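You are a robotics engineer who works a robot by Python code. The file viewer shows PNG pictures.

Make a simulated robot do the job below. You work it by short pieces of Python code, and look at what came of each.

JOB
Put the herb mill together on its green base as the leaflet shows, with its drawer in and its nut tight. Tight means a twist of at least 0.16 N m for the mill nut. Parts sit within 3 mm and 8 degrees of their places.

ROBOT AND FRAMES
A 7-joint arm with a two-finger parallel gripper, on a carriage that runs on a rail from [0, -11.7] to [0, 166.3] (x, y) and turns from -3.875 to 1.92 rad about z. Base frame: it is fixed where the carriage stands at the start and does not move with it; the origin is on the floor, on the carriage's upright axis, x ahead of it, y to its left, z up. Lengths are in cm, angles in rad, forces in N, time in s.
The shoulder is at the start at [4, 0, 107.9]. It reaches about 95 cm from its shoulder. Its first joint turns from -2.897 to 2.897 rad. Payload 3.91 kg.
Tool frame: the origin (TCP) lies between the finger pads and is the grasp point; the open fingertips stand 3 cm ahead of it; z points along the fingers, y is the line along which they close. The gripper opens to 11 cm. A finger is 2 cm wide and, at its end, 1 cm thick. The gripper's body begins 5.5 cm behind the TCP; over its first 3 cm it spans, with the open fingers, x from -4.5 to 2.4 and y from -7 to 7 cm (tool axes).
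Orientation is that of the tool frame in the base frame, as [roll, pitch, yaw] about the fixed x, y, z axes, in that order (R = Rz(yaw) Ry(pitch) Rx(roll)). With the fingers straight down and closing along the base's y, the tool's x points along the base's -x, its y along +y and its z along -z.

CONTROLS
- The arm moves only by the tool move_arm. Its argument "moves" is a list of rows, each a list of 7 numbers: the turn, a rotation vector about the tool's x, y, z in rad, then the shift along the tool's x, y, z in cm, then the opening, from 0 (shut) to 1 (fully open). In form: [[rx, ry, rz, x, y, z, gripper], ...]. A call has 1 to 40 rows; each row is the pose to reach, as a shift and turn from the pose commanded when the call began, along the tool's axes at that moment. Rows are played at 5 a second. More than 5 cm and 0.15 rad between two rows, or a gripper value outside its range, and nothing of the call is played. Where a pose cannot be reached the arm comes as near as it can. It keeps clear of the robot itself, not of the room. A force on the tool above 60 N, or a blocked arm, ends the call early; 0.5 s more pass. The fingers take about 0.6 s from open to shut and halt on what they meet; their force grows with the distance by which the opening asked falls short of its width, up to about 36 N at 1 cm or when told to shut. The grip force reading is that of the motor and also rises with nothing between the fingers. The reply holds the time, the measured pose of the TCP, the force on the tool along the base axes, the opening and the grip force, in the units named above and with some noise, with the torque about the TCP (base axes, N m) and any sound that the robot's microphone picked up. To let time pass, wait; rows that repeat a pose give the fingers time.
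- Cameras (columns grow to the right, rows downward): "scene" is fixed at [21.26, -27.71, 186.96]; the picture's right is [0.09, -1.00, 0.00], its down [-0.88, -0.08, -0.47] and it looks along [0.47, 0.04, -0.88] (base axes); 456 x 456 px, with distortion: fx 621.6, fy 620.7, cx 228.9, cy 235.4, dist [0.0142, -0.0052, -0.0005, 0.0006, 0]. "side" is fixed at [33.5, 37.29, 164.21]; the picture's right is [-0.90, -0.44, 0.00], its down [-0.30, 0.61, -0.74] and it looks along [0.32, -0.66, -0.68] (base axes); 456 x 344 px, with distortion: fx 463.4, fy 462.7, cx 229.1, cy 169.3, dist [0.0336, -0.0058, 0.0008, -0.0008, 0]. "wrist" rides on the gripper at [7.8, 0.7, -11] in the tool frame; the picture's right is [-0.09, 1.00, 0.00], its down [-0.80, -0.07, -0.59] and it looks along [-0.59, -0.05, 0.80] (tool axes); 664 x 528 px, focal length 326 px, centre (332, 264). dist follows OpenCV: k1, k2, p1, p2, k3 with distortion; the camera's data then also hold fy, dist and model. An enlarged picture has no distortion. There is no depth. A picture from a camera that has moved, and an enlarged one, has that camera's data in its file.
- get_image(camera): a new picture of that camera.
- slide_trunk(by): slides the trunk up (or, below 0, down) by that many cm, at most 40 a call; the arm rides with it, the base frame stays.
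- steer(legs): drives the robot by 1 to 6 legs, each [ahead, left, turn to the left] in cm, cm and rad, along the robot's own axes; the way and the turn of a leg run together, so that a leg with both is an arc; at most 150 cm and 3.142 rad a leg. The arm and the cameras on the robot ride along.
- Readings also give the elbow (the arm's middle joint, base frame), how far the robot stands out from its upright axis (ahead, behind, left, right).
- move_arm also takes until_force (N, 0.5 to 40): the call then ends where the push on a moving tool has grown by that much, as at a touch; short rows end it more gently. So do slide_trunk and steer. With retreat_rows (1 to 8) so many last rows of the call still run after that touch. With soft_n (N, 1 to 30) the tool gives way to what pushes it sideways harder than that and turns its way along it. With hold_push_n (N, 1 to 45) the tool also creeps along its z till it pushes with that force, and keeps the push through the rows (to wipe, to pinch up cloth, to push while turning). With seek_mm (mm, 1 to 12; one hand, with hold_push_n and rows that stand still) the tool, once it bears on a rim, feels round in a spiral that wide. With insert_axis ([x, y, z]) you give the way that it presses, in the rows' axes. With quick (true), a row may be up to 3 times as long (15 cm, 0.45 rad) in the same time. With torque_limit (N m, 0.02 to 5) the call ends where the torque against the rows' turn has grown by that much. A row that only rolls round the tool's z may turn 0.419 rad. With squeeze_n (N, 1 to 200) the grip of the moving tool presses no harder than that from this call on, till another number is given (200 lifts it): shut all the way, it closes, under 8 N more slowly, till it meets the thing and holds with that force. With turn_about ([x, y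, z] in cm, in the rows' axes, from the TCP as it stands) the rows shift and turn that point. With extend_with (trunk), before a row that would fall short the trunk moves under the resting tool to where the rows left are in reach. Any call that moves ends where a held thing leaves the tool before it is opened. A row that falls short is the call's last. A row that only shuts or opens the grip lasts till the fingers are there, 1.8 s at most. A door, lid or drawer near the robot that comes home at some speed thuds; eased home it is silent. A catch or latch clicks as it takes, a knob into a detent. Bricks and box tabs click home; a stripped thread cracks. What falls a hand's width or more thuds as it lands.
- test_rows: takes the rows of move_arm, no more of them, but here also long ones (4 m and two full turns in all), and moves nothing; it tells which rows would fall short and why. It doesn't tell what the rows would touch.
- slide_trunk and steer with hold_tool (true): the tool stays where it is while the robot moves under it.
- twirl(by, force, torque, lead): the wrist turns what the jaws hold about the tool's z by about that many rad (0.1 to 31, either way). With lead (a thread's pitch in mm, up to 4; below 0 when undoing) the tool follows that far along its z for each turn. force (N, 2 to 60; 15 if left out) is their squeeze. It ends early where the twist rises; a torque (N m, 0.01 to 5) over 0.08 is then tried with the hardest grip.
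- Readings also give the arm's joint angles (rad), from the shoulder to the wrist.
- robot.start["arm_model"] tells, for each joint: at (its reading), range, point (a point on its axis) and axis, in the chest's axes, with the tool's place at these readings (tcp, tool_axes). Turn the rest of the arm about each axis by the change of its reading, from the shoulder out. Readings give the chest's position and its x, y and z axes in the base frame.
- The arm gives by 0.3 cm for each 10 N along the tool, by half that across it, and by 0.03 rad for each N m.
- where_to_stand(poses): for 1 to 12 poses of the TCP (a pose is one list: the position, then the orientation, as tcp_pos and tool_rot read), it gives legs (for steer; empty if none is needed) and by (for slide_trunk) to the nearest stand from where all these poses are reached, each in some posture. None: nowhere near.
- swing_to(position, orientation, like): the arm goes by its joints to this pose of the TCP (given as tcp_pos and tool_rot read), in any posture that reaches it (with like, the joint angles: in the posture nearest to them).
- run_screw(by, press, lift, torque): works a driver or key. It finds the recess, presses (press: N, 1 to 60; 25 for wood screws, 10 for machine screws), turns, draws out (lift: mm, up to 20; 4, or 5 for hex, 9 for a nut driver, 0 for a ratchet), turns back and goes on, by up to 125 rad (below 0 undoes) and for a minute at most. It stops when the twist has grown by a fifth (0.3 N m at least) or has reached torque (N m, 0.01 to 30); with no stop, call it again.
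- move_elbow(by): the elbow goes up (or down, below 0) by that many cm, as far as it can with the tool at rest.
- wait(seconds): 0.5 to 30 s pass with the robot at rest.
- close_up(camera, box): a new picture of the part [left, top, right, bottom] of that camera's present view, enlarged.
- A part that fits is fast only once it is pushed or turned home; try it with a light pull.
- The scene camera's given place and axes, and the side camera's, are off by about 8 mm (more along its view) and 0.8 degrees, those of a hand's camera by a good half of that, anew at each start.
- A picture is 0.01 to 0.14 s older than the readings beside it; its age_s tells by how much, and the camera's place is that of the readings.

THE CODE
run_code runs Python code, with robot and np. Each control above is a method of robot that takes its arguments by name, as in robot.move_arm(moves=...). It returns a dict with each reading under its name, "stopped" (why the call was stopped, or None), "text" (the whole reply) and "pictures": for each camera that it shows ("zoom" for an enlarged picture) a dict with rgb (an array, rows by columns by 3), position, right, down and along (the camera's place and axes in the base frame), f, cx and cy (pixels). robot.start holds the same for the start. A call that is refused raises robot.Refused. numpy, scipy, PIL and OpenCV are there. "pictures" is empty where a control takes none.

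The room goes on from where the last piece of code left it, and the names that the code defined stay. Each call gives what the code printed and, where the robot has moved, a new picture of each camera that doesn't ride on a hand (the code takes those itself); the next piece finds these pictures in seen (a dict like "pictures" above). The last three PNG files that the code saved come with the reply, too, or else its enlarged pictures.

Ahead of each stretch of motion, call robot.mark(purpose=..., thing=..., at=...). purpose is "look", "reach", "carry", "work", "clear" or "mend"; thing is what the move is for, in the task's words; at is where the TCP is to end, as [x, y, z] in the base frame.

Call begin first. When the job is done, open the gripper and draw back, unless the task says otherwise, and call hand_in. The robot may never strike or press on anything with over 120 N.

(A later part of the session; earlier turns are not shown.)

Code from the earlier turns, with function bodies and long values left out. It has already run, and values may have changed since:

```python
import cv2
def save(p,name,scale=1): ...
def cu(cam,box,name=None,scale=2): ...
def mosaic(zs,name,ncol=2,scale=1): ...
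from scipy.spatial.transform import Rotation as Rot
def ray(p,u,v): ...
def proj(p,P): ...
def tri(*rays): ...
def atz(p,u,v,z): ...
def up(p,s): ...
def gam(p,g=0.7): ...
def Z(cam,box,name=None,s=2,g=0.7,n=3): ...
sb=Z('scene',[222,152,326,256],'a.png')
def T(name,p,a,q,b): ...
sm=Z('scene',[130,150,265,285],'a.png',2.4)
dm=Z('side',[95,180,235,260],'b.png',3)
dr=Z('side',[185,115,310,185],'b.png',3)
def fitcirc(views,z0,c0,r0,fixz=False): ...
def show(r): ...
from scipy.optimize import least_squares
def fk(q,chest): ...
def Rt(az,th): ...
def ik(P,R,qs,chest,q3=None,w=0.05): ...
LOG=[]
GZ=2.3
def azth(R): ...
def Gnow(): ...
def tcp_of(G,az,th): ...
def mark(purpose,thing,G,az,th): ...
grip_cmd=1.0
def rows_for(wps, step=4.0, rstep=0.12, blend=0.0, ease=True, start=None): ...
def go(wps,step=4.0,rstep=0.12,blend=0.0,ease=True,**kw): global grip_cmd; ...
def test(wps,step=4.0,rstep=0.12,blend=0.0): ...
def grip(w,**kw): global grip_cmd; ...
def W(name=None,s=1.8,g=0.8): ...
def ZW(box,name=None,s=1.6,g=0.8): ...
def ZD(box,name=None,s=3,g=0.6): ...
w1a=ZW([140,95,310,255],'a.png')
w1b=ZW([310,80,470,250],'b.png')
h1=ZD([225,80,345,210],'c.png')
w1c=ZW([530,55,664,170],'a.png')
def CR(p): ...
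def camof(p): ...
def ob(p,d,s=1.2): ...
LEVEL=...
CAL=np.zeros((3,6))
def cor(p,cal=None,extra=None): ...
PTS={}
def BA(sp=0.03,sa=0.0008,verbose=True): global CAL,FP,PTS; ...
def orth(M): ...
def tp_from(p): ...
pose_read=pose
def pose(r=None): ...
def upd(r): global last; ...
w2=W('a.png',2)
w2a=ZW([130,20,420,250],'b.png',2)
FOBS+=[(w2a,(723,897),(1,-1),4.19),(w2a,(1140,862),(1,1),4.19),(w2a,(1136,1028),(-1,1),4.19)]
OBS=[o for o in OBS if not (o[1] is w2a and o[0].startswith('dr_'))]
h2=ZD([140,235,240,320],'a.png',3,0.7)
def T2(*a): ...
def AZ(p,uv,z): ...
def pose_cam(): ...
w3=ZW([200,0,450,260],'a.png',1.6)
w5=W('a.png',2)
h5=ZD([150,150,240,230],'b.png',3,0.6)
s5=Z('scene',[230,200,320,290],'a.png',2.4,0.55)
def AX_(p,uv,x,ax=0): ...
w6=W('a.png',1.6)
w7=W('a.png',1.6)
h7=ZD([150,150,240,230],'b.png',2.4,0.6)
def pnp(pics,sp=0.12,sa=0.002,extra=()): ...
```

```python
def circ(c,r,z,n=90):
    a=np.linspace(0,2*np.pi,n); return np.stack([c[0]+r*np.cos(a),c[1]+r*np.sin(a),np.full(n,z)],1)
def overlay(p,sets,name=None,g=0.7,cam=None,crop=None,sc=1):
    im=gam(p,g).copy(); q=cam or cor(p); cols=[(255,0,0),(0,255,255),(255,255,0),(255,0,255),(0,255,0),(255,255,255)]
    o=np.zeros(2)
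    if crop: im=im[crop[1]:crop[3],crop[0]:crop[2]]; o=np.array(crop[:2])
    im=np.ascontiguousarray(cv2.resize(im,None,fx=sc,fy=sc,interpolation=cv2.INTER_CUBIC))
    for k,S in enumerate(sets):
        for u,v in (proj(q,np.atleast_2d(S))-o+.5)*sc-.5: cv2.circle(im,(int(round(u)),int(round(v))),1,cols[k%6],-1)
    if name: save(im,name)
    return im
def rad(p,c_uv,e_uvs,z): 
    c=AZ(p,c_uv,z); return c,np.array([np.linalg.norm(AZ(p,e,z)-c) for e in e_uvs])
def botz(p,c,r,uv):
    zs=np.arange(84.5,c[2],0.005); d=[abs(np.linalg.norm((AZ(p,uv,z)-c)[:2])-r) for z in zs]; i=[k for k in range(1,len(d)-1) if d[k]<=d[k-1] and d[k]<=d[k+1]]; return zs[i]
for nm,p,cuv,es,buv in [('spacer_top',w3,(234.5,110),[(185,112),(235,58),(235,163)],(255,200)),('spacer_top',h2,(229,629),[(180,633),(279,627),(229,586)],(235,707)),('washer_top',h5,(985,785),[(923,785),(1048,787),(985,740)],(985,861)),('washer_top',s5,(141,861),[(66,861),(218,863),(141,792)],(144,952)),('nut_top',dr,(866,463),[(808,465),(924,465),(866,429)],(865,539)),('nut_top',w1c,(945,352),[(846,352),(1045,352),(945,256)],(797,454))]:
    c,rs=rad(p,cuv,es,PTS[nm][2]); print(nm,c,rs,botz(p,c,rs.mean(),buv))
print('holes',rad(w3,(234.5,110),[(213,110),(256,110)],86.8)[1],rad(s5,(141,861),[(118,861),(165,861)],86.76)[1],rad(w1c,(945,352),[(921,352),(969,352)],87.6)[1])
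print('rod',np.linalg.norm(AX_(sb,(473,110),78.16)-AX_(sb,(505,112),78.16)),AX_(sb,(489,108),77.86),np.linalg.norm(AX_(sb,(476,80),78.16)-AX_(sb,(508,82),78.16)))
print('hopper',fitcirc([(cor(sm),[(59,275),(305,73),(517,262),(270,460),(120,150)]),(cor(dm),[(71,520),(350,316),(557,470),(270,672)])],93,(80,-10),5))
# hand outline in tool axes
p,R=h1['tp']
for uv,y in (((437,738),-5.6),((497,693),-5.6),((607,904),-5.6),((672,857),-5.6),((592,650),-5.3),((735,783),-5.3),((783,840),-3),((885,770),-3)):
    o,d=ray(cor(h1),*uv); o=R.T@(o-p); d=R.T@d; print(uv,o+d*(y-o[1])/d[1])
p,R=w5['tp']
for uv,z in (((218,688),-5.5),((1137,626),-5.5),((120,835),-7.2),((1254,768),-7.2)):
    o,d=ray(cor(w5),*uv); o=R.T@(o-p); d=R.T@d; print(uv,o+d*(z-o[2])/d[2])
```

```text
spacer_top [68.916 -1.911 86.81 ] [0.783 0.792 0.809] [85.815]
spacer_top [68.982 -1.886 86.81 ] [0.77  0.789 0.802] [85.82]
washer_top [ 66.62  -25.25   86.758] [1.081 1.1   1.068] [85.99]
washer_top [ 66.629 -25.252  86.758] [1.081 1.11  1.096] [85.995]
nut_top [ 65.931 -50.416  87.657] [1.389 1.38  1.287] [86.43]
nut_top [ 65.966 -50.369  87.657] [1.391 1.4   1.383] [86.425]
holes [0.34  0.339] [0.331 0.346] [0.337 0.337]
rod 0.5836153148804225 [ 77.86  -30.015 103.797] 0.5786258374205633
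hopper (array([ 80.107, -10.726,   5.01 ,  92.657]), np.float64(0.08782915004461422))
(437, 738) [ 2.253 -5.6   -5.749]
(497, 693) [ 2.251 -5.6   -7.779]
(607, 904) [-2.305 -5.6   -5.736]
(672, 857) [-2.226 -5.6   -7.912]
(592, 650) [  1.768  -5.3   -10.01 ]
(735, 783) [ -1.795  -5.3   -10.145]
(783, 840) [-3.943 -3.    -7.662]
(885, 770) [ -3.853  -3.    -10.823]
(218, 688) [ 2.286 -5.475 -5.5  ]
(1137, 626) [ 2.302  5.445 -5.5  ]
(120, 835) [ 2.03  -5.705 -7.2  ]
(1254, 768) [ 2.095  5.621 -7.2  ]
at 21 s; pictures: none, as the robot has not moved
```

```python
LEVEL=[(a,b,0,0.02) for a,b in LEVEL if b not in('white_b','tabcorner')]+[('spacer_top','washer_top',0.2,0.03),('nut_top','washer_top',0.42,0.03),('washer_top','ring_NLb',0.8,0.05)]
def BA(sp=0.1,sa=0.0015,verbose=True):
    global CAL,PTS,FP
    names=sorted({o[0] for o in OBS}); names=[n for n in names if sum(o[0]==n for o in OBS)>1]
    X0=np.array([tri(*[ray(cor(o[1]),*o[2]) for o in OBS if o[0]==n])[0] for n in names]); idx={n:i for i,n in enumerate(names)}
    pics={id(o[1]):o[1] for o in OBS}
    stops=sorted({tuple(p['position']) for p in pics.values() if camof(p)==2}); ns=len(stops)
    grp={k:[o for o in OBS if id(o[1])==k and o[0] in idx] for k in pics}; grp={k:g for k,g in grp.items() if g}
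    def res(x,lab=False):
        cal=x[:18].reshape(3,6); fp=x[18:21]; ex=x[21:21+6*ns].reshape(-1,6); X=x[21+6*ns:].reshape(-1,3); e=[];L=[]
        for k,g in grp.items():
            p=pics[k]; q=cor(p,cal,ex[stops.index(tuple(p['position']))] if tuple(p['position']) in stops else None)
            d=(proj(q,X[[idx[o[0]] for o in g]])-np.array([o[2] for o in g]))/np.array([o[3] for o in g])[:,None]
            e.append(d.ravel()); L+=[(o[0],camof(p),dd.round(1)) for o,dd in zip(g,d) if np.abs(dd).max()>2.5] if lab else []
        for z,uv,(sx,sy),w in FOBS:
            p,R=z['tp']; d=(proj(cor(z,cal),p+R@np.array([sx*(1+fp[0]),sy*(w/2+fp[1]),3+fp[2]]))-uv)/3; e.append(d)
            if lab and np.abs(d).max()>2.5: L.append(('finger',uv,d.round(1)))
        e.append(np.array([(X[idx[a],2]-X[idx[b],2]-o)/s for a,b,o,s in LEVEL]))
        e+=[cal[:2,:3].ravel()/0.012,cal[:2,3:].ravel()/0.8,cal[2,:3]/0.007,cal[2,3:]/0.4,fp/0.06,ex[:,:3].ravel()/sa,ex[:,3:].ravel()/sp]
        return L if lab else np.concatenate(e)
    s=least_squares(res,np.concatenate([CAL.ravel(),np.zeros(3+6*ns),X0.ravel()]),x_scale='jac',loss='soft_l1',f_scale=2.0,max_nfev=25)
    CAL=s.x[:18].reshape(3,6); FP=s.x[18:21]; X=s.x[21+6*ns:].reshape(-1,3); PTS=dict(zip(names,X))
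    sd=np.sqrt(np.diag(np.linalg.inv(s.jac.T@s.jac)))
    print('cost',round(s.cost,1),'n',len(s.fun)-len(s.x)); print(np.array2string(CAL,precision=4),FP,'sd wrist',np.array2string(sd[12:18],precision=4)); print(res(s.x,True))
    if verbose:
        for n,P,d in zip(names,X,sd[21+6*ns:].reshape(-1,3)):
            if verbose is True or any(n.startswith(v) for v in verbose): print(n,P.round(2),d.round(2))
BA()
# hand model for clearance checks
def box(x,y,z,n=7): return np.array([[a,b,c] for a in np.linspace(*x,n) for b in np.linspace(*y,2*n) for c in np.linspace(*z,n)])
def hand(w):
    a=np.linspace(0,6.28,24)
    return np.concatenate([box((-2.4,2.4),(-5.8,5.8),(-11,-5.5)),box((-4.5,-2.4),(-3.5,3.5),(-11.5,-7.3)),box((-1,1),(w/2,w/2+1),(0,3),3),box((-1,1),(-w/2-1,-w/2),(0,3),3),box((-1.2,1.2),(w/2,w/2+1.6),(-5.5,1),3),box((-1.2,1.2),(-w/2-1.6,-w/2),(-5.5,1),3),box((6.5,11),(-1,2.3),(-14,-10),3)]+[np.stack([r*np.cos(a),r*np.sin(a),0*a+z],1) for z,r in((-11.5,4.7),(-14,4.7),(-17,5),(-20,6),(-24,5))])
def clear(G,az,th,w,cyls):
    H=tcp_of(G,az,th)+hand(w)@Rt(az,th).T
    return {n:round(float(np.min(np.hypot(np.maximum(np.hypot(H[:,0]-x,H[:,1]-y)-r,0),np.maximum(H[:,2]-z,0)))),1) for n,(x,y,r,z) in cyls.items()},'ymin',H[:,1].min().round(1)
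CY=dict(cone=(62.15,0.6,1.0,94.8),conefoot=(62.15,0.6,1.8,88),hopper=(80.1,-10.7,5.05,92.8),ring=(68.7,-18.7,3.1,88.2),white=(72,0.4,0.3,91))
for az in (50,60,70,80): print(az,clear([69,-1.9,87.2],az,35,3.2,CY))
```

```text
cost 57.4 n 191
[[-0.0055 -0.0027  0.0146 -0.1712  0.4628  0.9178]
 [-0.     -0.0032  0.004   0.3487 -0.1931 -0.4024]
 [ 0.0034 -0.0014  0.0046 -0.0715 -0.2433  0.0182]] [-0.026  0.046  0.006] sd wrist [0.0025 0.0017 0.0017 0.0313 0.0561 0.0955]
[]
cone_FL [62.43  1.33 94.91] [0.07 0.08 0.12]
cone_FR [62.88  0.28 94.89] [0.07 0.07 0.12]
cone_NL [61.33  0.87 94.91] [0.07 0.08 0.12]
cone_NR [61.81 -0.19 94.9 ] [0.07 0.07 0.12]
cone_top [62.12  0.57 94.9 ] [0.07 0.07 0.12]
crank_FL [ 62.91 -43.43  87.18] [0.08 0.09 0.13]
crank_FR [ 63.14 -44.73  87.18] [0.08 0.09 0.13]
crank_NL [ 61.64 -43.62  87.19] [0.08 0.09 0.14]
crank_NR [ 61.88 -44.92  87.19] [0.08 0.09 0.14]
crank_knob [ 69.69 -42.9   88.86] [0.16 0.15 0.27]
dr_backL [70.73 -6.03 90.02] [0.09 0.07 0.15]
dr_backR [ 70.4  -11.52  89.86] [0.09 0.06 0.16]
dr_frontL [61.88 -4.91 90.07] [0.12 0.1  0.23]
dr_frontLbot [61.77 -4.93 85.92] [0.13 0.1  0.25]
dr_frontR [ 61.37 -11.37  89.92] [0.12 0.1  0.24]
dr_knob [59.64 -7.97 88.17] [0.07 0.06 0.16]
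lid_top [ 79.78 -46.63  87.77] [0.11 0.11 0.14]
nut_top [ 66.04 -50.53  87.25] [0.09 0.11 0.13]
plate_NL [ 71.4  -23.28  87.52] [0.15 0.1  0.26]
ring_FL [ 70.29 -15.92  88.16] [0.07 0.05 0.12]
ring_FR [ 71.46 -20.17  88.16] [0.07 0.05 0.12]
ring_NL [ 66.03 -17.11  88.16] [0.06 0.05 0.12]
ring_NLb [ 66.08 -17.1   85.97] [0.07 0.05 0.13]
ring_NR [ 67.24 -21.36  88.15] [0.06 0.05 0.12]
rodfoot [ 78.22 -30.12  93.37] [0.17 0.12 0.25]
rodtip [ 78.13 -30.09 105.05] [0.17 0.11 0.22]
sock_FL [ 80.42 -27.84  94.53] [0.09 0.06 0.12]
sock_FR [ 80.45 -32.38  94.53] [0.09 0.07 0.12]
sock_NL [ 75.88 -27.82  94.54] [0.08 0.06 0.12]
sock_NR [ 75.89 -32.35  94.52] [0.08 0.06 0.12]
spacer_top [69.   -1.87 86.98] [0.08 0.07 0.13]
tabcorner [ 56.37 -56.76  85.48] [0.14 0.22 0.26]
top_NL [ 72.86 -24.76  93.16] [0.15 0.1  0.24]
washer_top [ 66.66 -25.23  86.78] [0.07 0.05 0.13]
white_b [71.86  0.19 86.36] [0.09 0.07 0.14]
50 ({'cone': 0.2, 'conefoot': 1.9, 'hopper': 4.4, 'ring': 6.5, 'white': 2.3}, 'ymin', np.float64(-17.9))
60 ({'cone': 0.9, 'conefoot': 2.2, 'hopper': 3.6, 'ring': 5.9, 'white': 2.0}, 'ymin', np.float64(-19.3))
70 ({'cone': 1.9, 'conefoot': 2.4, 'hopper': 2.6, 'ring': 5.8, 'white': 1.7}, 'ymin', np.float64(-20.3))
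80 ({'cone': 3.0, 'conefoot': 2.5, 'hopper': 1.6, 'ring': 6.1, 'white': 1.3}, 'ymin', np.float64(-20.9))
at 21 s; pictures: none, as the robot has not moved
```

```python
def pose_avg():
    p,R=pose_cam(); p2,R2=pose_read(); return (p+p2)/2,orth(R+R2)
CMD=pose_avg()
def sync(a):
    global CMD
    p,R=pose_avg(); CMD=((1-a)*CMD[0]+a*p,orth((1-a)*CMD[1]+a*R))
def Gc(): return CMD[0]+CMD[1][:,2]*GZ
def play(rows,**kw):
    global grip_cmd,CMD
    r=robot.move_arm(moves=rows,**kw); grip_cmd=rows[-1][6]; upd(r)
    p,R=CMD
    if r['stopped']: sync(1.0)
    else:
        CMD=(p+R@np.array(rows[-1][3:6]),R@Rot.from_rotvec(rows[-1][:3]).as_matrix())
        pa,Ra=pose_avg(); print('   Gavg',(pa+Ra[:,2]*GZ).round(2),'err',(pa+Ra[:,2]*GZ-Gc()).round(2))
    return r
def go(wps,step=4.0,rstep=0.12,blend=0.0,ease=True,**kw): return play(rows_for(wps,step,rstep,blend,ease,start=CMD),**kw)
def test(wps,step=4.0,rstep=0.12,blend=0.0): print(robot.test_rows(moves=rows_for(wps,step,rstep,blend,start=CMD))['text'])
def fw(az): return np.array([np.cos(np.radians(az)),np.sin(np.radians(az)),0])
def Gof(A,z,az,off=0.2): return np.array([A[0],A[1],z])+fw(az)*off
Gs=Gof(PTS['spacer_top'],87.35,72)
wps=[([69,-29.5,91.5],Rt(0,35),3.2),([68.3,-17,94],Rt(45,35),3.2),(Gs+[0,-2.5,5],Rt(72,35),3.2),(Gs+[0,0,2.5],Rt(72,35),3.2)]
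test(wps,blend=0.6)
mark('clear','drawer',[69,-29.5,91.5],0,35)
grip(3.2)
mark('reach','brass spacer',Gs,72,35)
go(wps,blend=0.6)
w8=W('a.png',1.6); w8b=ZW([260,170,410,290],'b.png',1.6)
```

```text
every row is in reach
t 21.4 G [ 70.73 -29.99  90.  ] az,th,roll [-0.76 35.05  0.11] read-cam [ 0.28 -0.16  0.02] F [0.1, 0.4, 0.1] M [0.0, 0.0, 0.01] w 3.19 gf 0.0 stop None
   q [-0.145, 0.916, -0.709, 1.604, -1.609, -0.616, -1.435] chest [-0.04, -11.6, 107.84] {'mean force': [-0.12, -0.04, -0.11]}
t 24.5 G [69.15 -1.61 89.82] az,th,roll [71.93 34.93 -0.19] read-cam [-0.01 -0.03 -0.14] F [0.4, 0.5, -0.4] M [0.02, -0.02, -0.02] w 3.19 gf 0.1 stop None
   q [-0.262, 0.937, -0.49, 1.412, -1.939, -1.079, -2.014] chest [-0.02, -11.62, 107.84] {}
   Gavg [69.15 -1.63 89.75] err [ 0.09  0.05 -0.1 ]
at 24 s; pictures: scene, side, a.png, b.png
```

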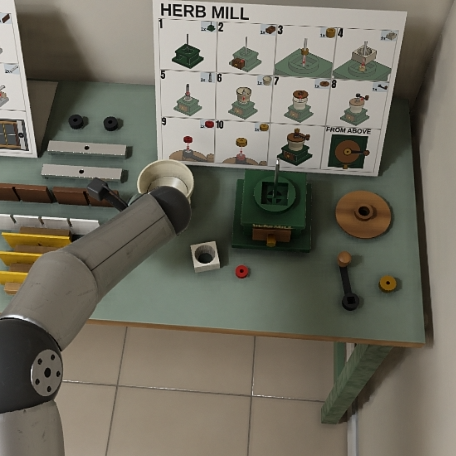

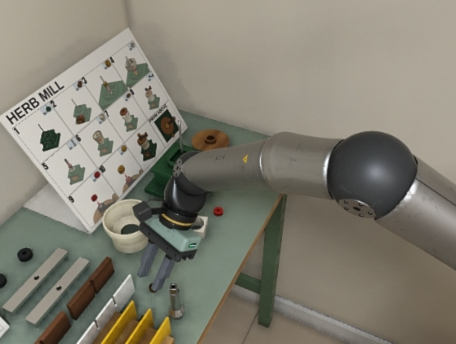

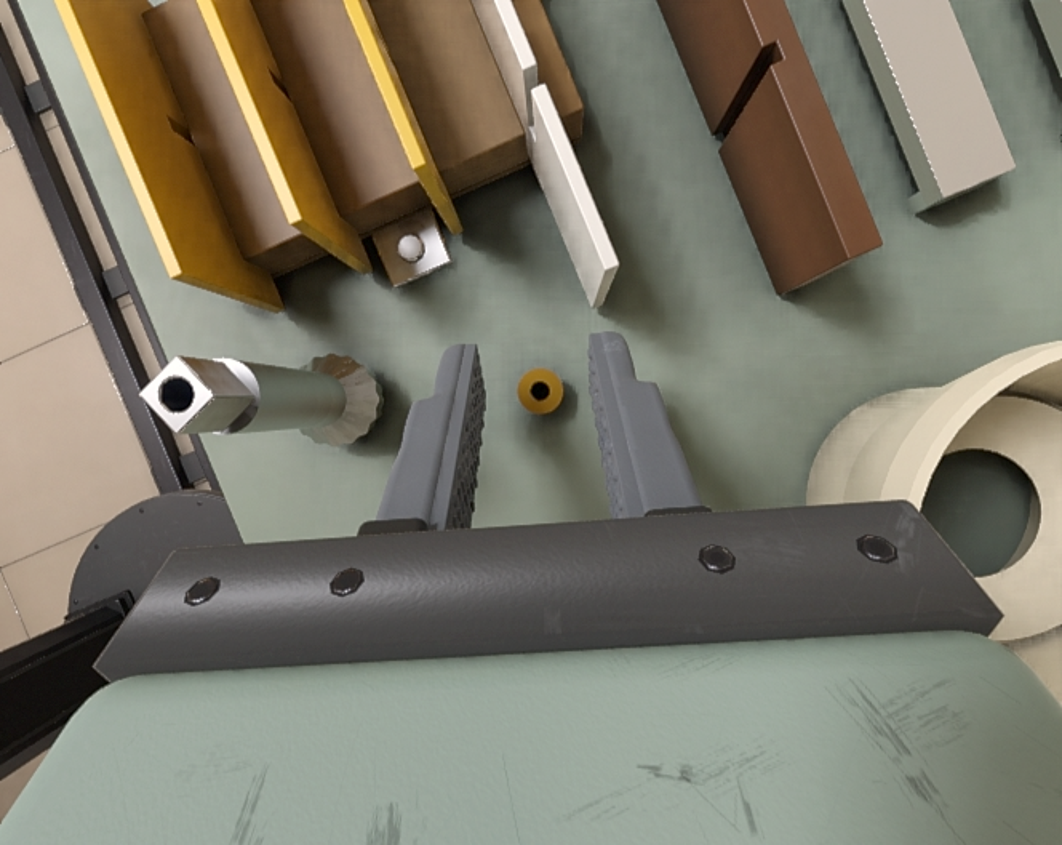

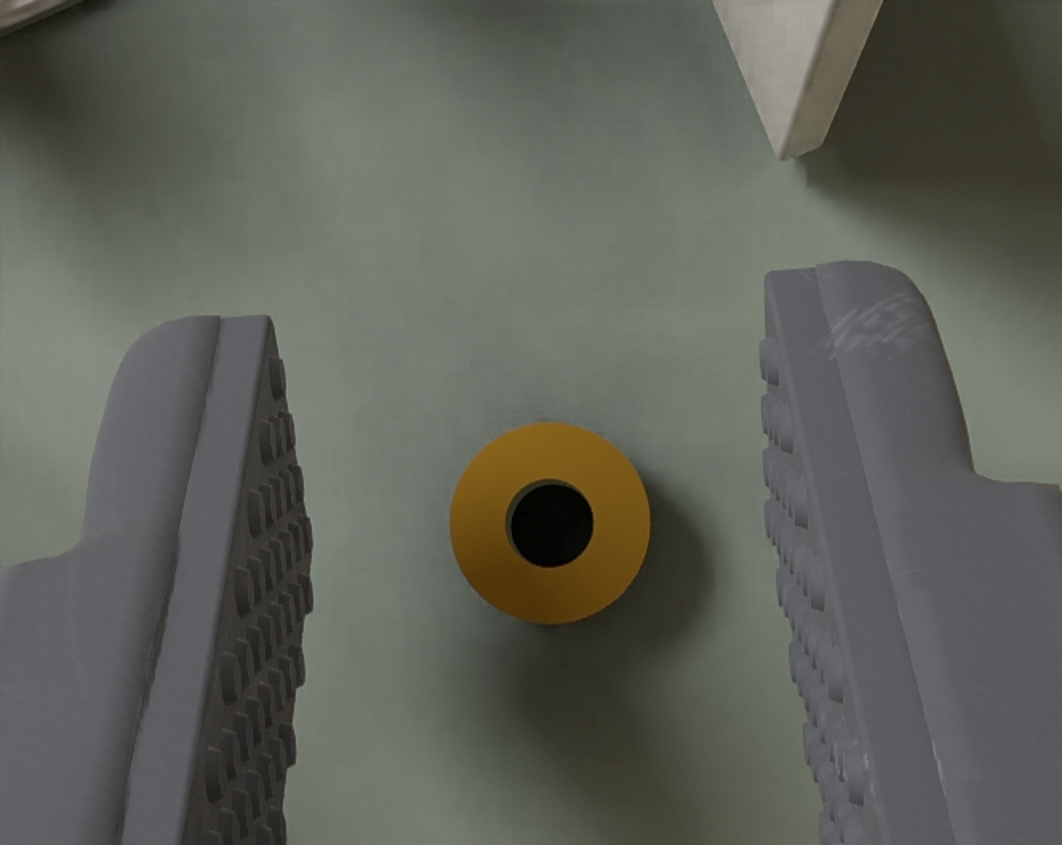

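```python
ob(w8b,dict(spacer_top=(550,523)),1.5); ob(w8,dict(cone_top=(176.5,394),cone_FL=(177,355),cone_FR=(213,394),cone_NR=(176,433),cone_NL=(139,394)),1.0)
FOBS+=[(w8b,(270,315),(1,-1),3.19),(w8b,(765,272),(1,1),3.19)]
BA(verbose=('spacer','cone_top','rod','sock','ring_NLb'))
def Gp(z): return z['tp'][0]+z['tp'][1][:,2]*GZ
def bysize(p,uv,dpx,D):
    q=cor(p); o,d=ray(q,*uv); return o+d*(D*p['f']/dpx)/(d@q['along'])
print(AZ(w8b,(550,523),PTS['spacer_top'][2]),bysize(w8b,(550,523),201.5,1.6),Gp(w8b),Gc())
```

```text
cost 64.0 n 207
[[-0.0048 -0.001   0.0147 -0.3472  0.5099  0.7642]
 [ 0.0023 -0.0026  0.0051  0.2756  0.0423 -0.4972]
 [ 0.0046 -0.0008  0.0049 -0.0852 -0.2204 -0.0276]] [-0.025  0.062  0.007] sd wrist [0.0023 0.0016 0.0017 0.0286 0.0525 0.0806]
[]
cone_top [62.15  0.62 94.87] [0.06 0.06 0.1 ]
ring_NLb [ 66.1  -17.09  85.96] [0.06 0.04 0.12]
rodfoot [ 78.25 -30.14  93.39] [0.17 0.11 0.24]
rodtip [ 78.15 -30.09 105.08] [0.16 0.11 0.21]
sock_FL [ 80.45 -27.85  94.56] [0.08 0.06 0.11]
sock_FR [ 80.48 -32.39  94.55] [0.09 0.07 0.11]
sock_NL [ 75.9  -27.83  94.56] [0.07 0.05 0.11]
sock_NR [ 75.91 -32.37  94.55] [0.08 0.06 0.11]
spacer_top [69.03 -1.85 86.98] [0.06 0.06 0.11]
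[69.094 -1.847 86.98 ] [69.094 -1.848 87.008] [69.154 -1.612 89.818] [69.06  -1.676 89.85 ]
at 24 s; pictures: none, as the robot has not moved
```

```python
def rel(d,w=None,daz=0,**kw):
    R=Rot.from_euler('z',daz,degrees=True).as_matrix()@CMD[1]
    return go([(Gc()+np.array(d),R,w)],**kw)
rel([0,-0.04,-2.45],2.7,step=1.2)
grip(0,squeeze_n=20)
w9=ZW([275,185,395,280],'b.png',1.6)
```

```text
t 25.7 G [69.11 -1.78 87.31] az,th,roll [72.03 34.94 -0.22] read-cam [ 0.    0.01 -0.04] F [-0.1, -0.5, -0.2] M [-0.01, 0.0, 0.04] w 2.58 gf 0.1 stop None
   q [-0.25, 0.976, -0.471, 1.41, -1.915, -1.052, -2.049] chest [-0.01, -11.6, 107.84] {}
   Gavg [69.12 -1.77 87.29] err [ 0.06 -0.06 -0.11]
t 26.7 G [69.12 -1.78 87.32] az,th,roll [72.03 34.94 -0.23] read-cam [-0.    0.02 -0.05] F [1.0, -0.4, 0.4] M [-0.01, 0.0, 0.0] w 1.48 gf 17.6 stop None
   q [-0.25, 0.976, -0.471, 1.41, -1.915, -1.052, -2.049] chest [-0.01, -11.6, 107.84] {'mean force': [0.07, 0.24, -0.24]}
at 27 s; pictures: scene, side, b.png
```

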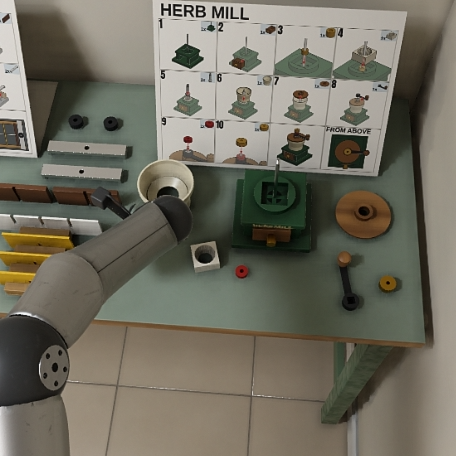

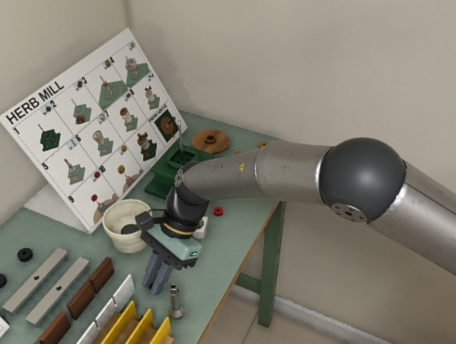

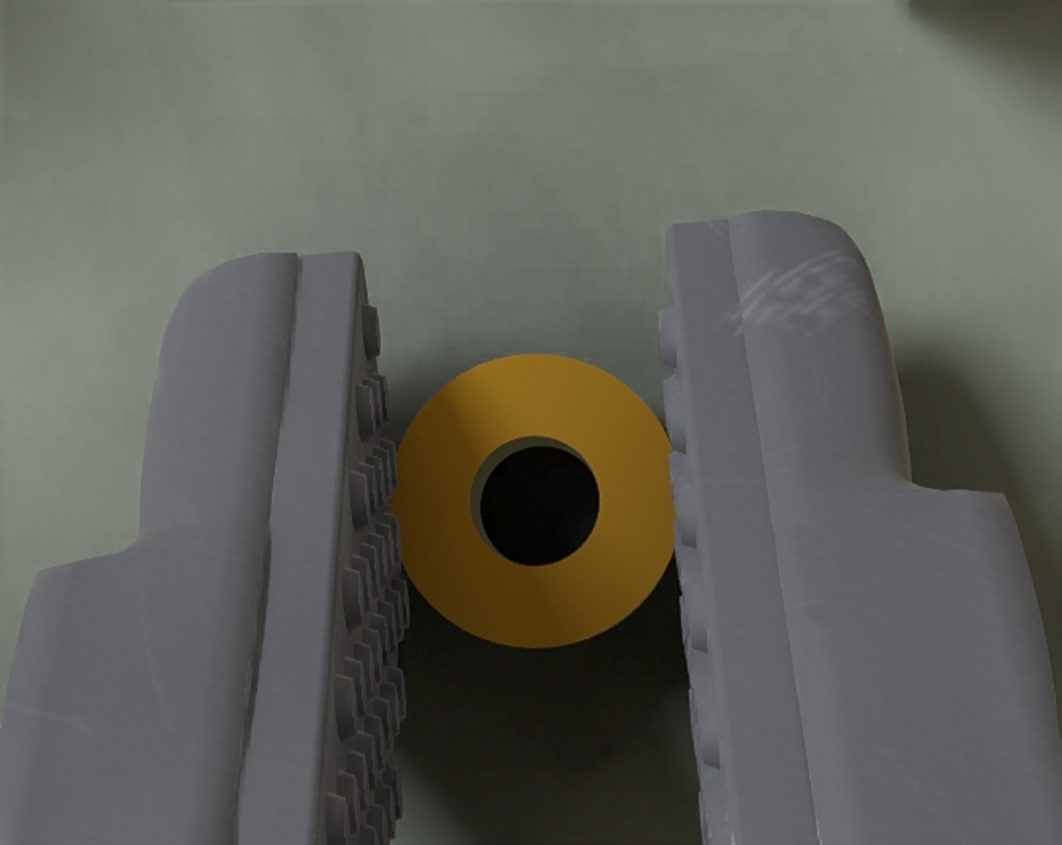

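```python
ROD=np.array([78.18,-30.11])
G0=Gc()
wps=[(G0+[0,-0.5,5],Rt(72,35),None),([72,-12,106],Rt(35,35),None),([77.5,-27,108.5],Rt(0,35),None),(Gof(ROD,107.1,0),Rt(0,35),None)]
test(wps,blend=0.7)
mark('carry','brass spacer',Gof(ROD,94.8,0),0,35)
go(wps,blend=0.7)
w10=W('a.png',1.8); w10b=ZW([275,185,395,280],'b.png',1.6); h10=ZD([145,95,221,152],'c.png',2.2,0.6)
```

```text
every row is in reach
t 30.0 G [ 78.63 -30.04 107.03] az,th,roll [ 0.22 34.96  0.07] read-cam [ 0.13 -0.06 -0.08] F [-0.4, 0.0, 0.0] M [0.0, -0.02, -0.03] w 1.47 gf 17.2 stop None
   q [-0.141, 0.923, -0.906, 1.112, -2.002, -0.944, -0.845] chest [-0.01, -11.59, 107.88] {}
   Gavg [ 78.69 -30.08 106.98] err [ 0.31  0.03 -0.12]
at 30 s; pictures: scene, side, a.png, b.png, c.png
```

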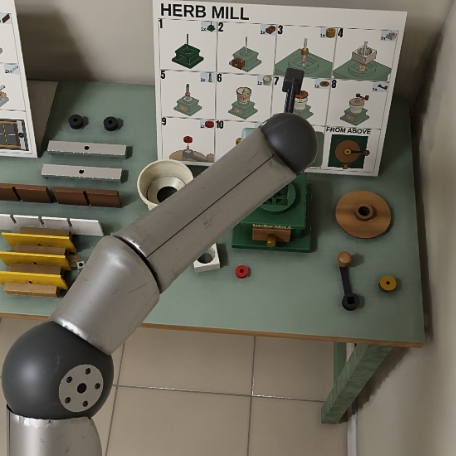

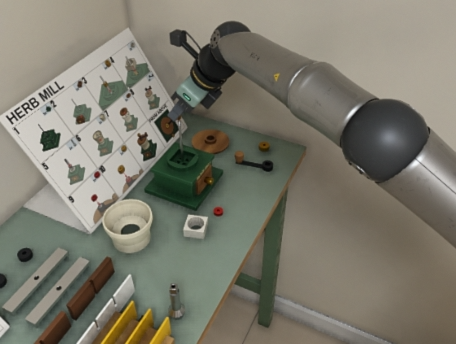

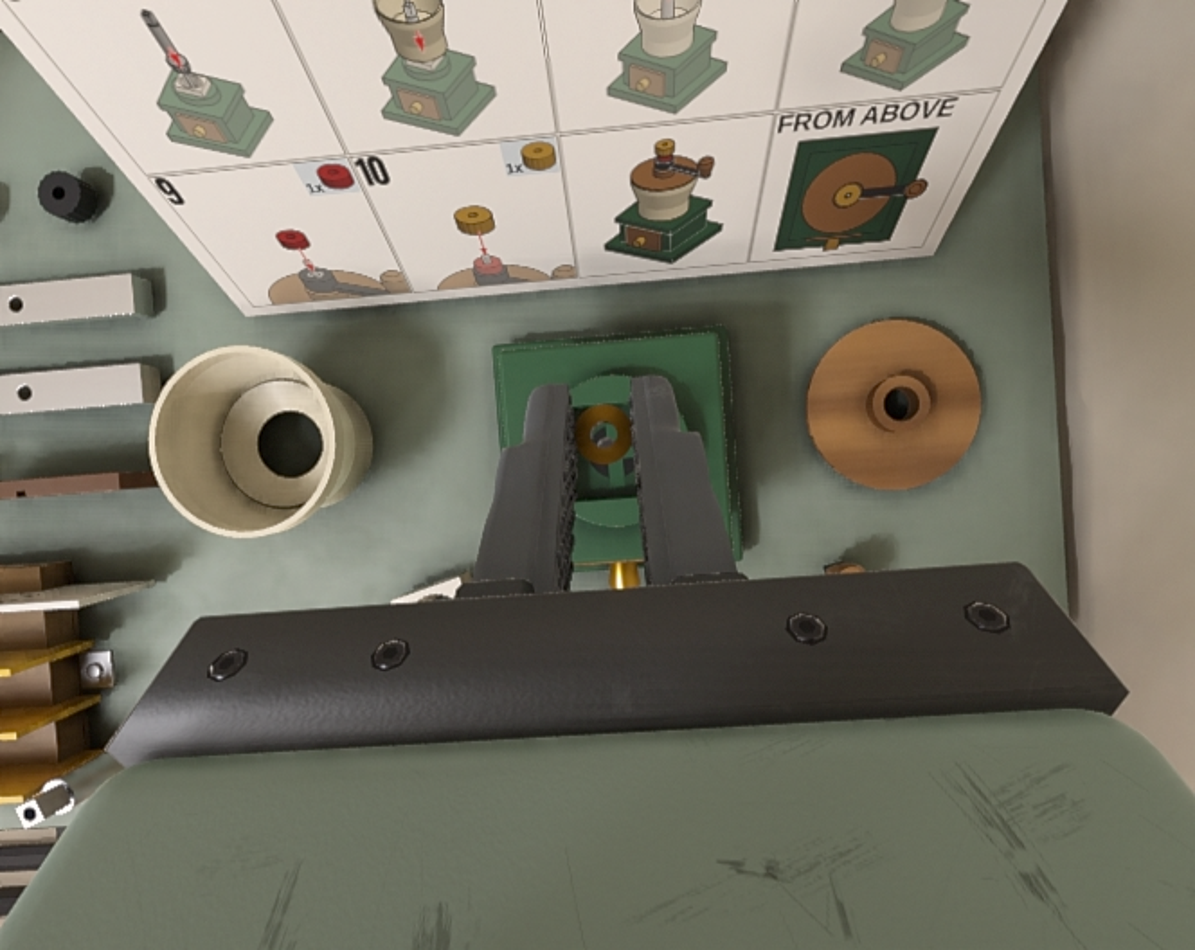

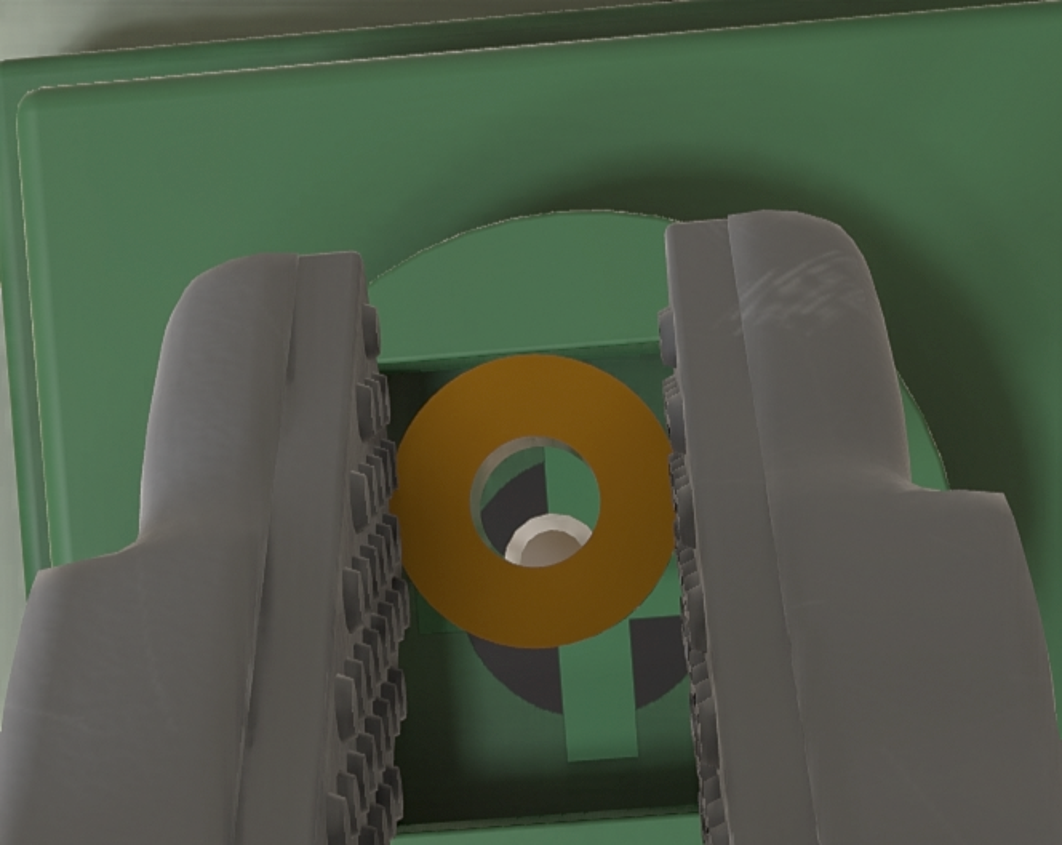

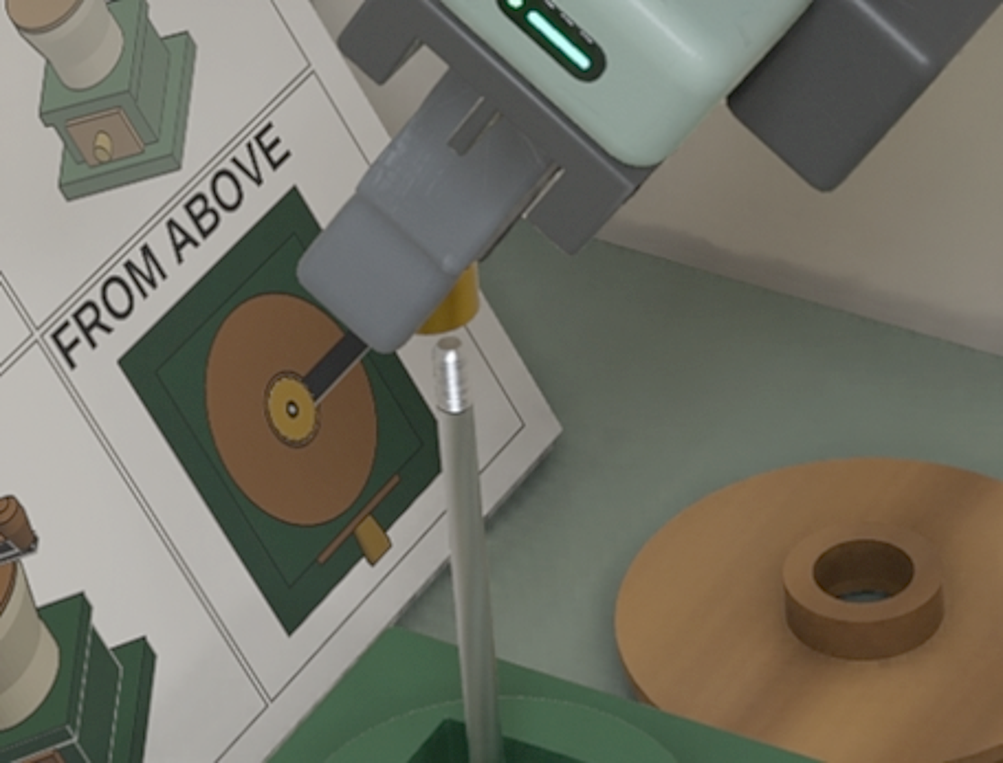

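```python
tip=AZ(w10b,(553,562),105.08); hole=AZ(w10b,(535,501.5),Gp(w10b)[2]-0.33); print(tip,hole,tip-hole)
ob(w10b,dict(rodtip=(553,562)),2); ob(h10,dict(rodtip=(449,343)),2); ob(w10,dict(cone_top=(30,814),lid_top=(902,402)),1.2)
d=tip-hole
rel([d[0],d[1],-0.35],step=0.3)
w11b=ZW([275,185,395,280],'b.png',1.6)
```

```text
[ 78.138 -30.075 105.08 ] [ 78.432 -30.053 106.696] [-0.294 -0.022 -1.616]
t 30.9 G [ 78.2  -30.03 106.48] az,th,roll [ 0.14 34.97  0.05] read-cam [ 0.2  -0.1   0.04] F [0.5, 0.1, -0.2] M [0.0, 0.01, -0.02] w 1.47 gf 17.2 stop None
   q [-0.148, 0.915, -0.904, 1.14, -1.997, -0.932, -0.862] chest [-0.01, -11.6, 107.88] {}
   Gavg [ 78.3  -30.08 106.49] err [ 0.21  0.05 -0.26]
at 31 s; pictures: scene, side, b.png
```

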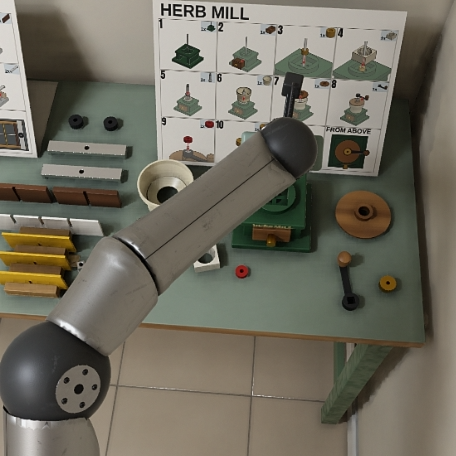

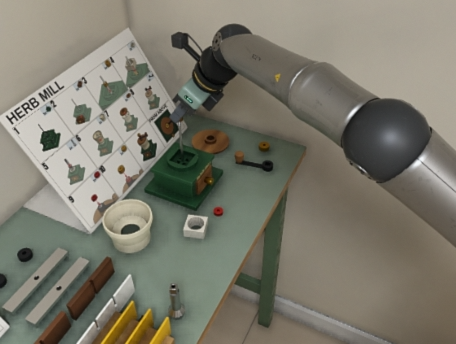

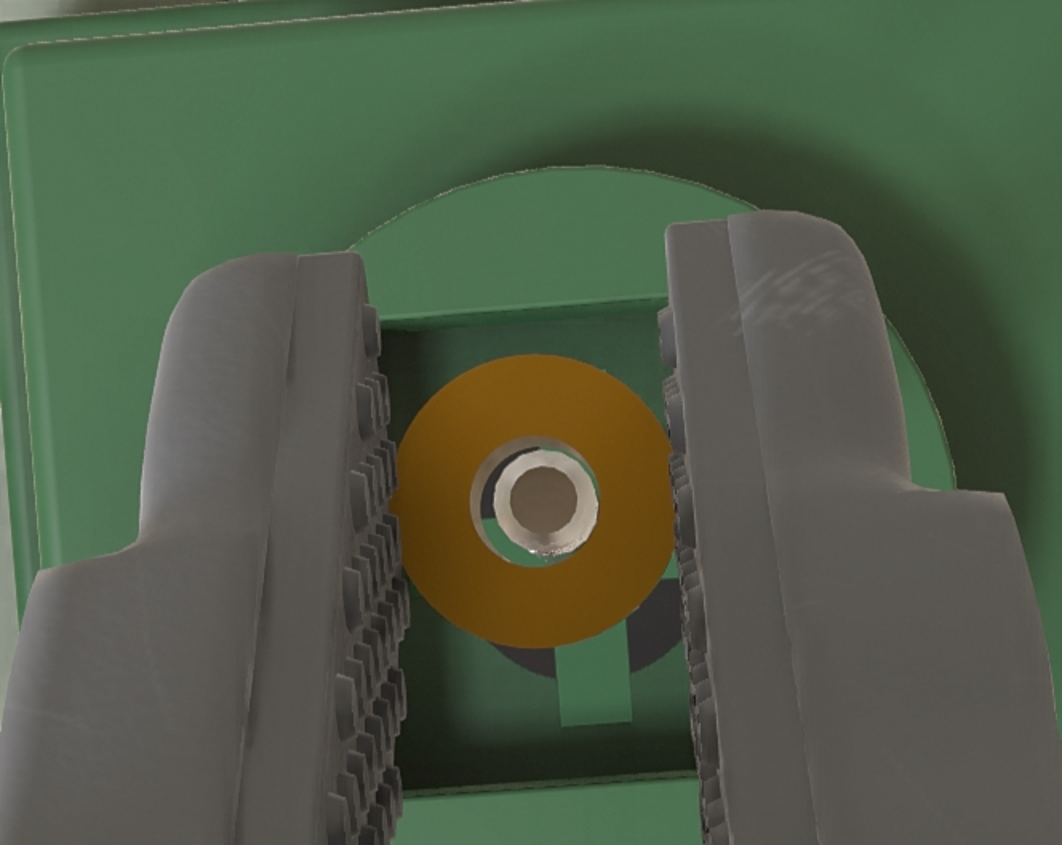

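```python
ob(w11b,dict(rodtip=(544,499.5)),1.5)
G0=Gc()
go([(G0+[0.035,-0.01,-0.5],CMD[1],None),(G0+[0.035,-0.01,-11.9],CMD[1],None)],step=0.5,until_force=5,soft_n=3)
w12=W('a.png',1.8); h12=ZD([145,120,221,177],'c.png',2.2,0.6)
```

```text
t 36.4 G [ 78.33 -30.06  94.67] az,th,roll [ 0.14 34.96  0.14] read-cam [ 0.02 -0.07  0.17] F [0.4, 0.0, -0.7] M [0.01, -0.02, 0.03] w 1.47 gf 16.6 stop None
   q [-0.122, 1.016, -0.778, 1.257, -1.85, -0.744, -1.056] chest [-0.0, -11.6, 107.88] {}
   Gavg [ 78.34 -30.1   94.76] err [ 0.21  0.05 -0.09]
at 36 s; pictures: scene, side, a.png, c.png
```

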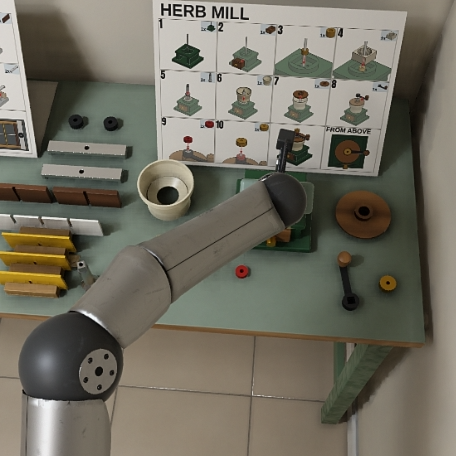

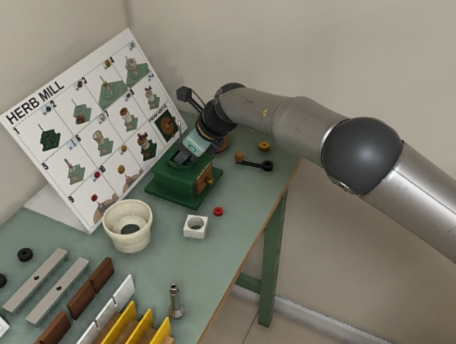

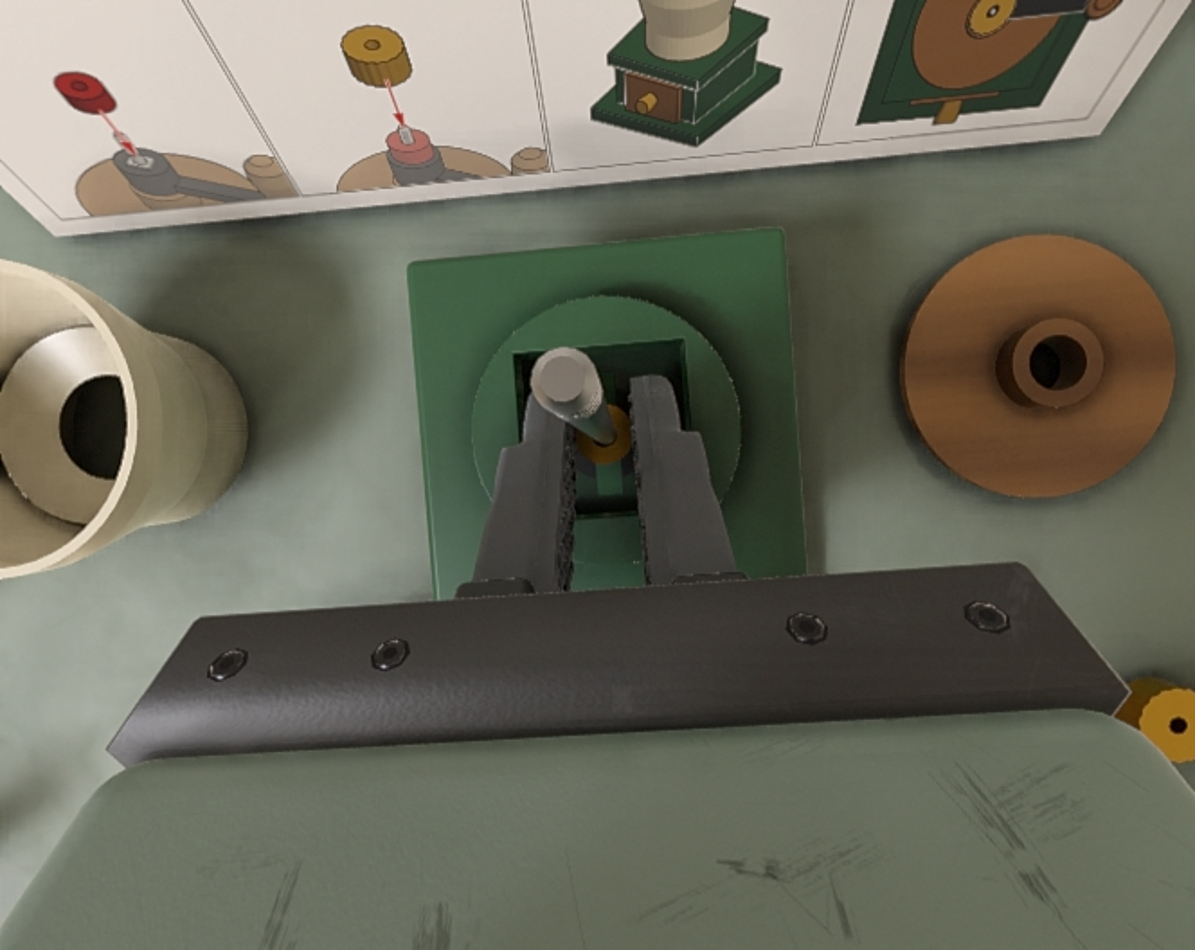

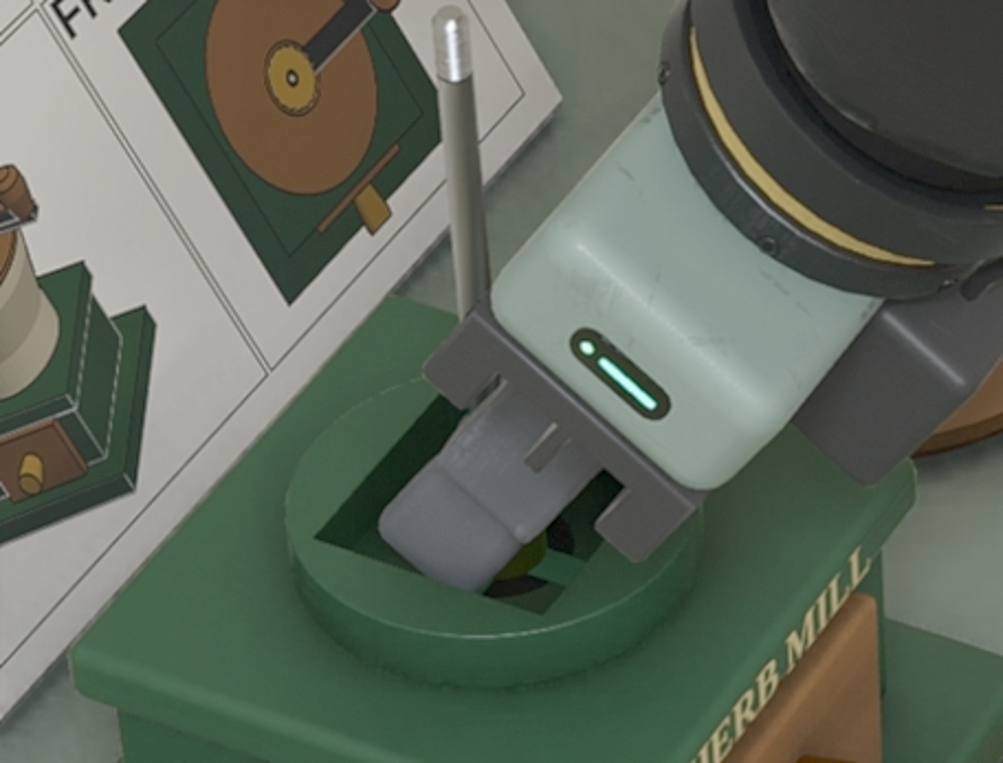

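```python
ob(w12,dict(rodtip=(563,380),sock_FL=(512.5,353),sock_FR=(685,338),lid_top=(1058,362),nut_top=(1179,725)),1.0)
sync(0.6)
RC=np.mean([PTS['ring_'+k] for k in('FL','FR','NR','NL')],0); Gr=Gof(RC,RC[2]+0.37,15.6)
mark('clear','brass spacer',[74,-29.8,98],0,35)
grip(2.0)
G0=Gc()
mark('reach','burr ring',Gr,15.6,35)
go([(G0+[-0.3,0,2.6],CMD[1],2.0),([74,-29.8,98],Rt(0,35),3.0),([69.5,-20.5,95],Rt(15.6,35),5.8),(Gr+[0,0,2.3],Rt(15.6,35),5.8)],step=3,blend=0.35)
w13=W('a.png',1.6); w13b=ZW([250,175,420,310],'b.png',1.6); s13=Z('scene',[237,155,313,231],'c.png',1.8,0.6)
```

```text
t 37.4 G [ 78.33 -30.03  94.66] az,th,roll [ 0.16 34.95  0.14] read-cam [ 0.03 -0.07  0.17] F [1.2, -0.4, -0.6] M [0.01, -0.01, 0.0] w 2.02 gf 0.0 stop None
   q [-0.122, 1.016, -0.778, 1.257, -1.85, -0.744, -1.056] chest [-0.01, -11.6, 107.88] {'mean force': [0.1, -0.62, 0.02]}
t 39.6 G [ 68.95 -18.43  90.84] az,th,roll [15.46 35.23 -0.18] read-cam [ 0.11 -0.1   0.05] F [0.6, 0.3, -0.3] M [-0.03, -0.02, 0.0] w 5.82 gf 0.0 stop None
   q [-0.23, 0.787, -0.588, 1.744, -1.618, -0.606, -1.656] chest [-0.01, -11.61, 107.88] {}
   Gavg [ 69.   -18.48  90.87] err [0.03 0.11 0.04]
at 40 s; pictures: scene, side, a.png, b.png, c.png
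```

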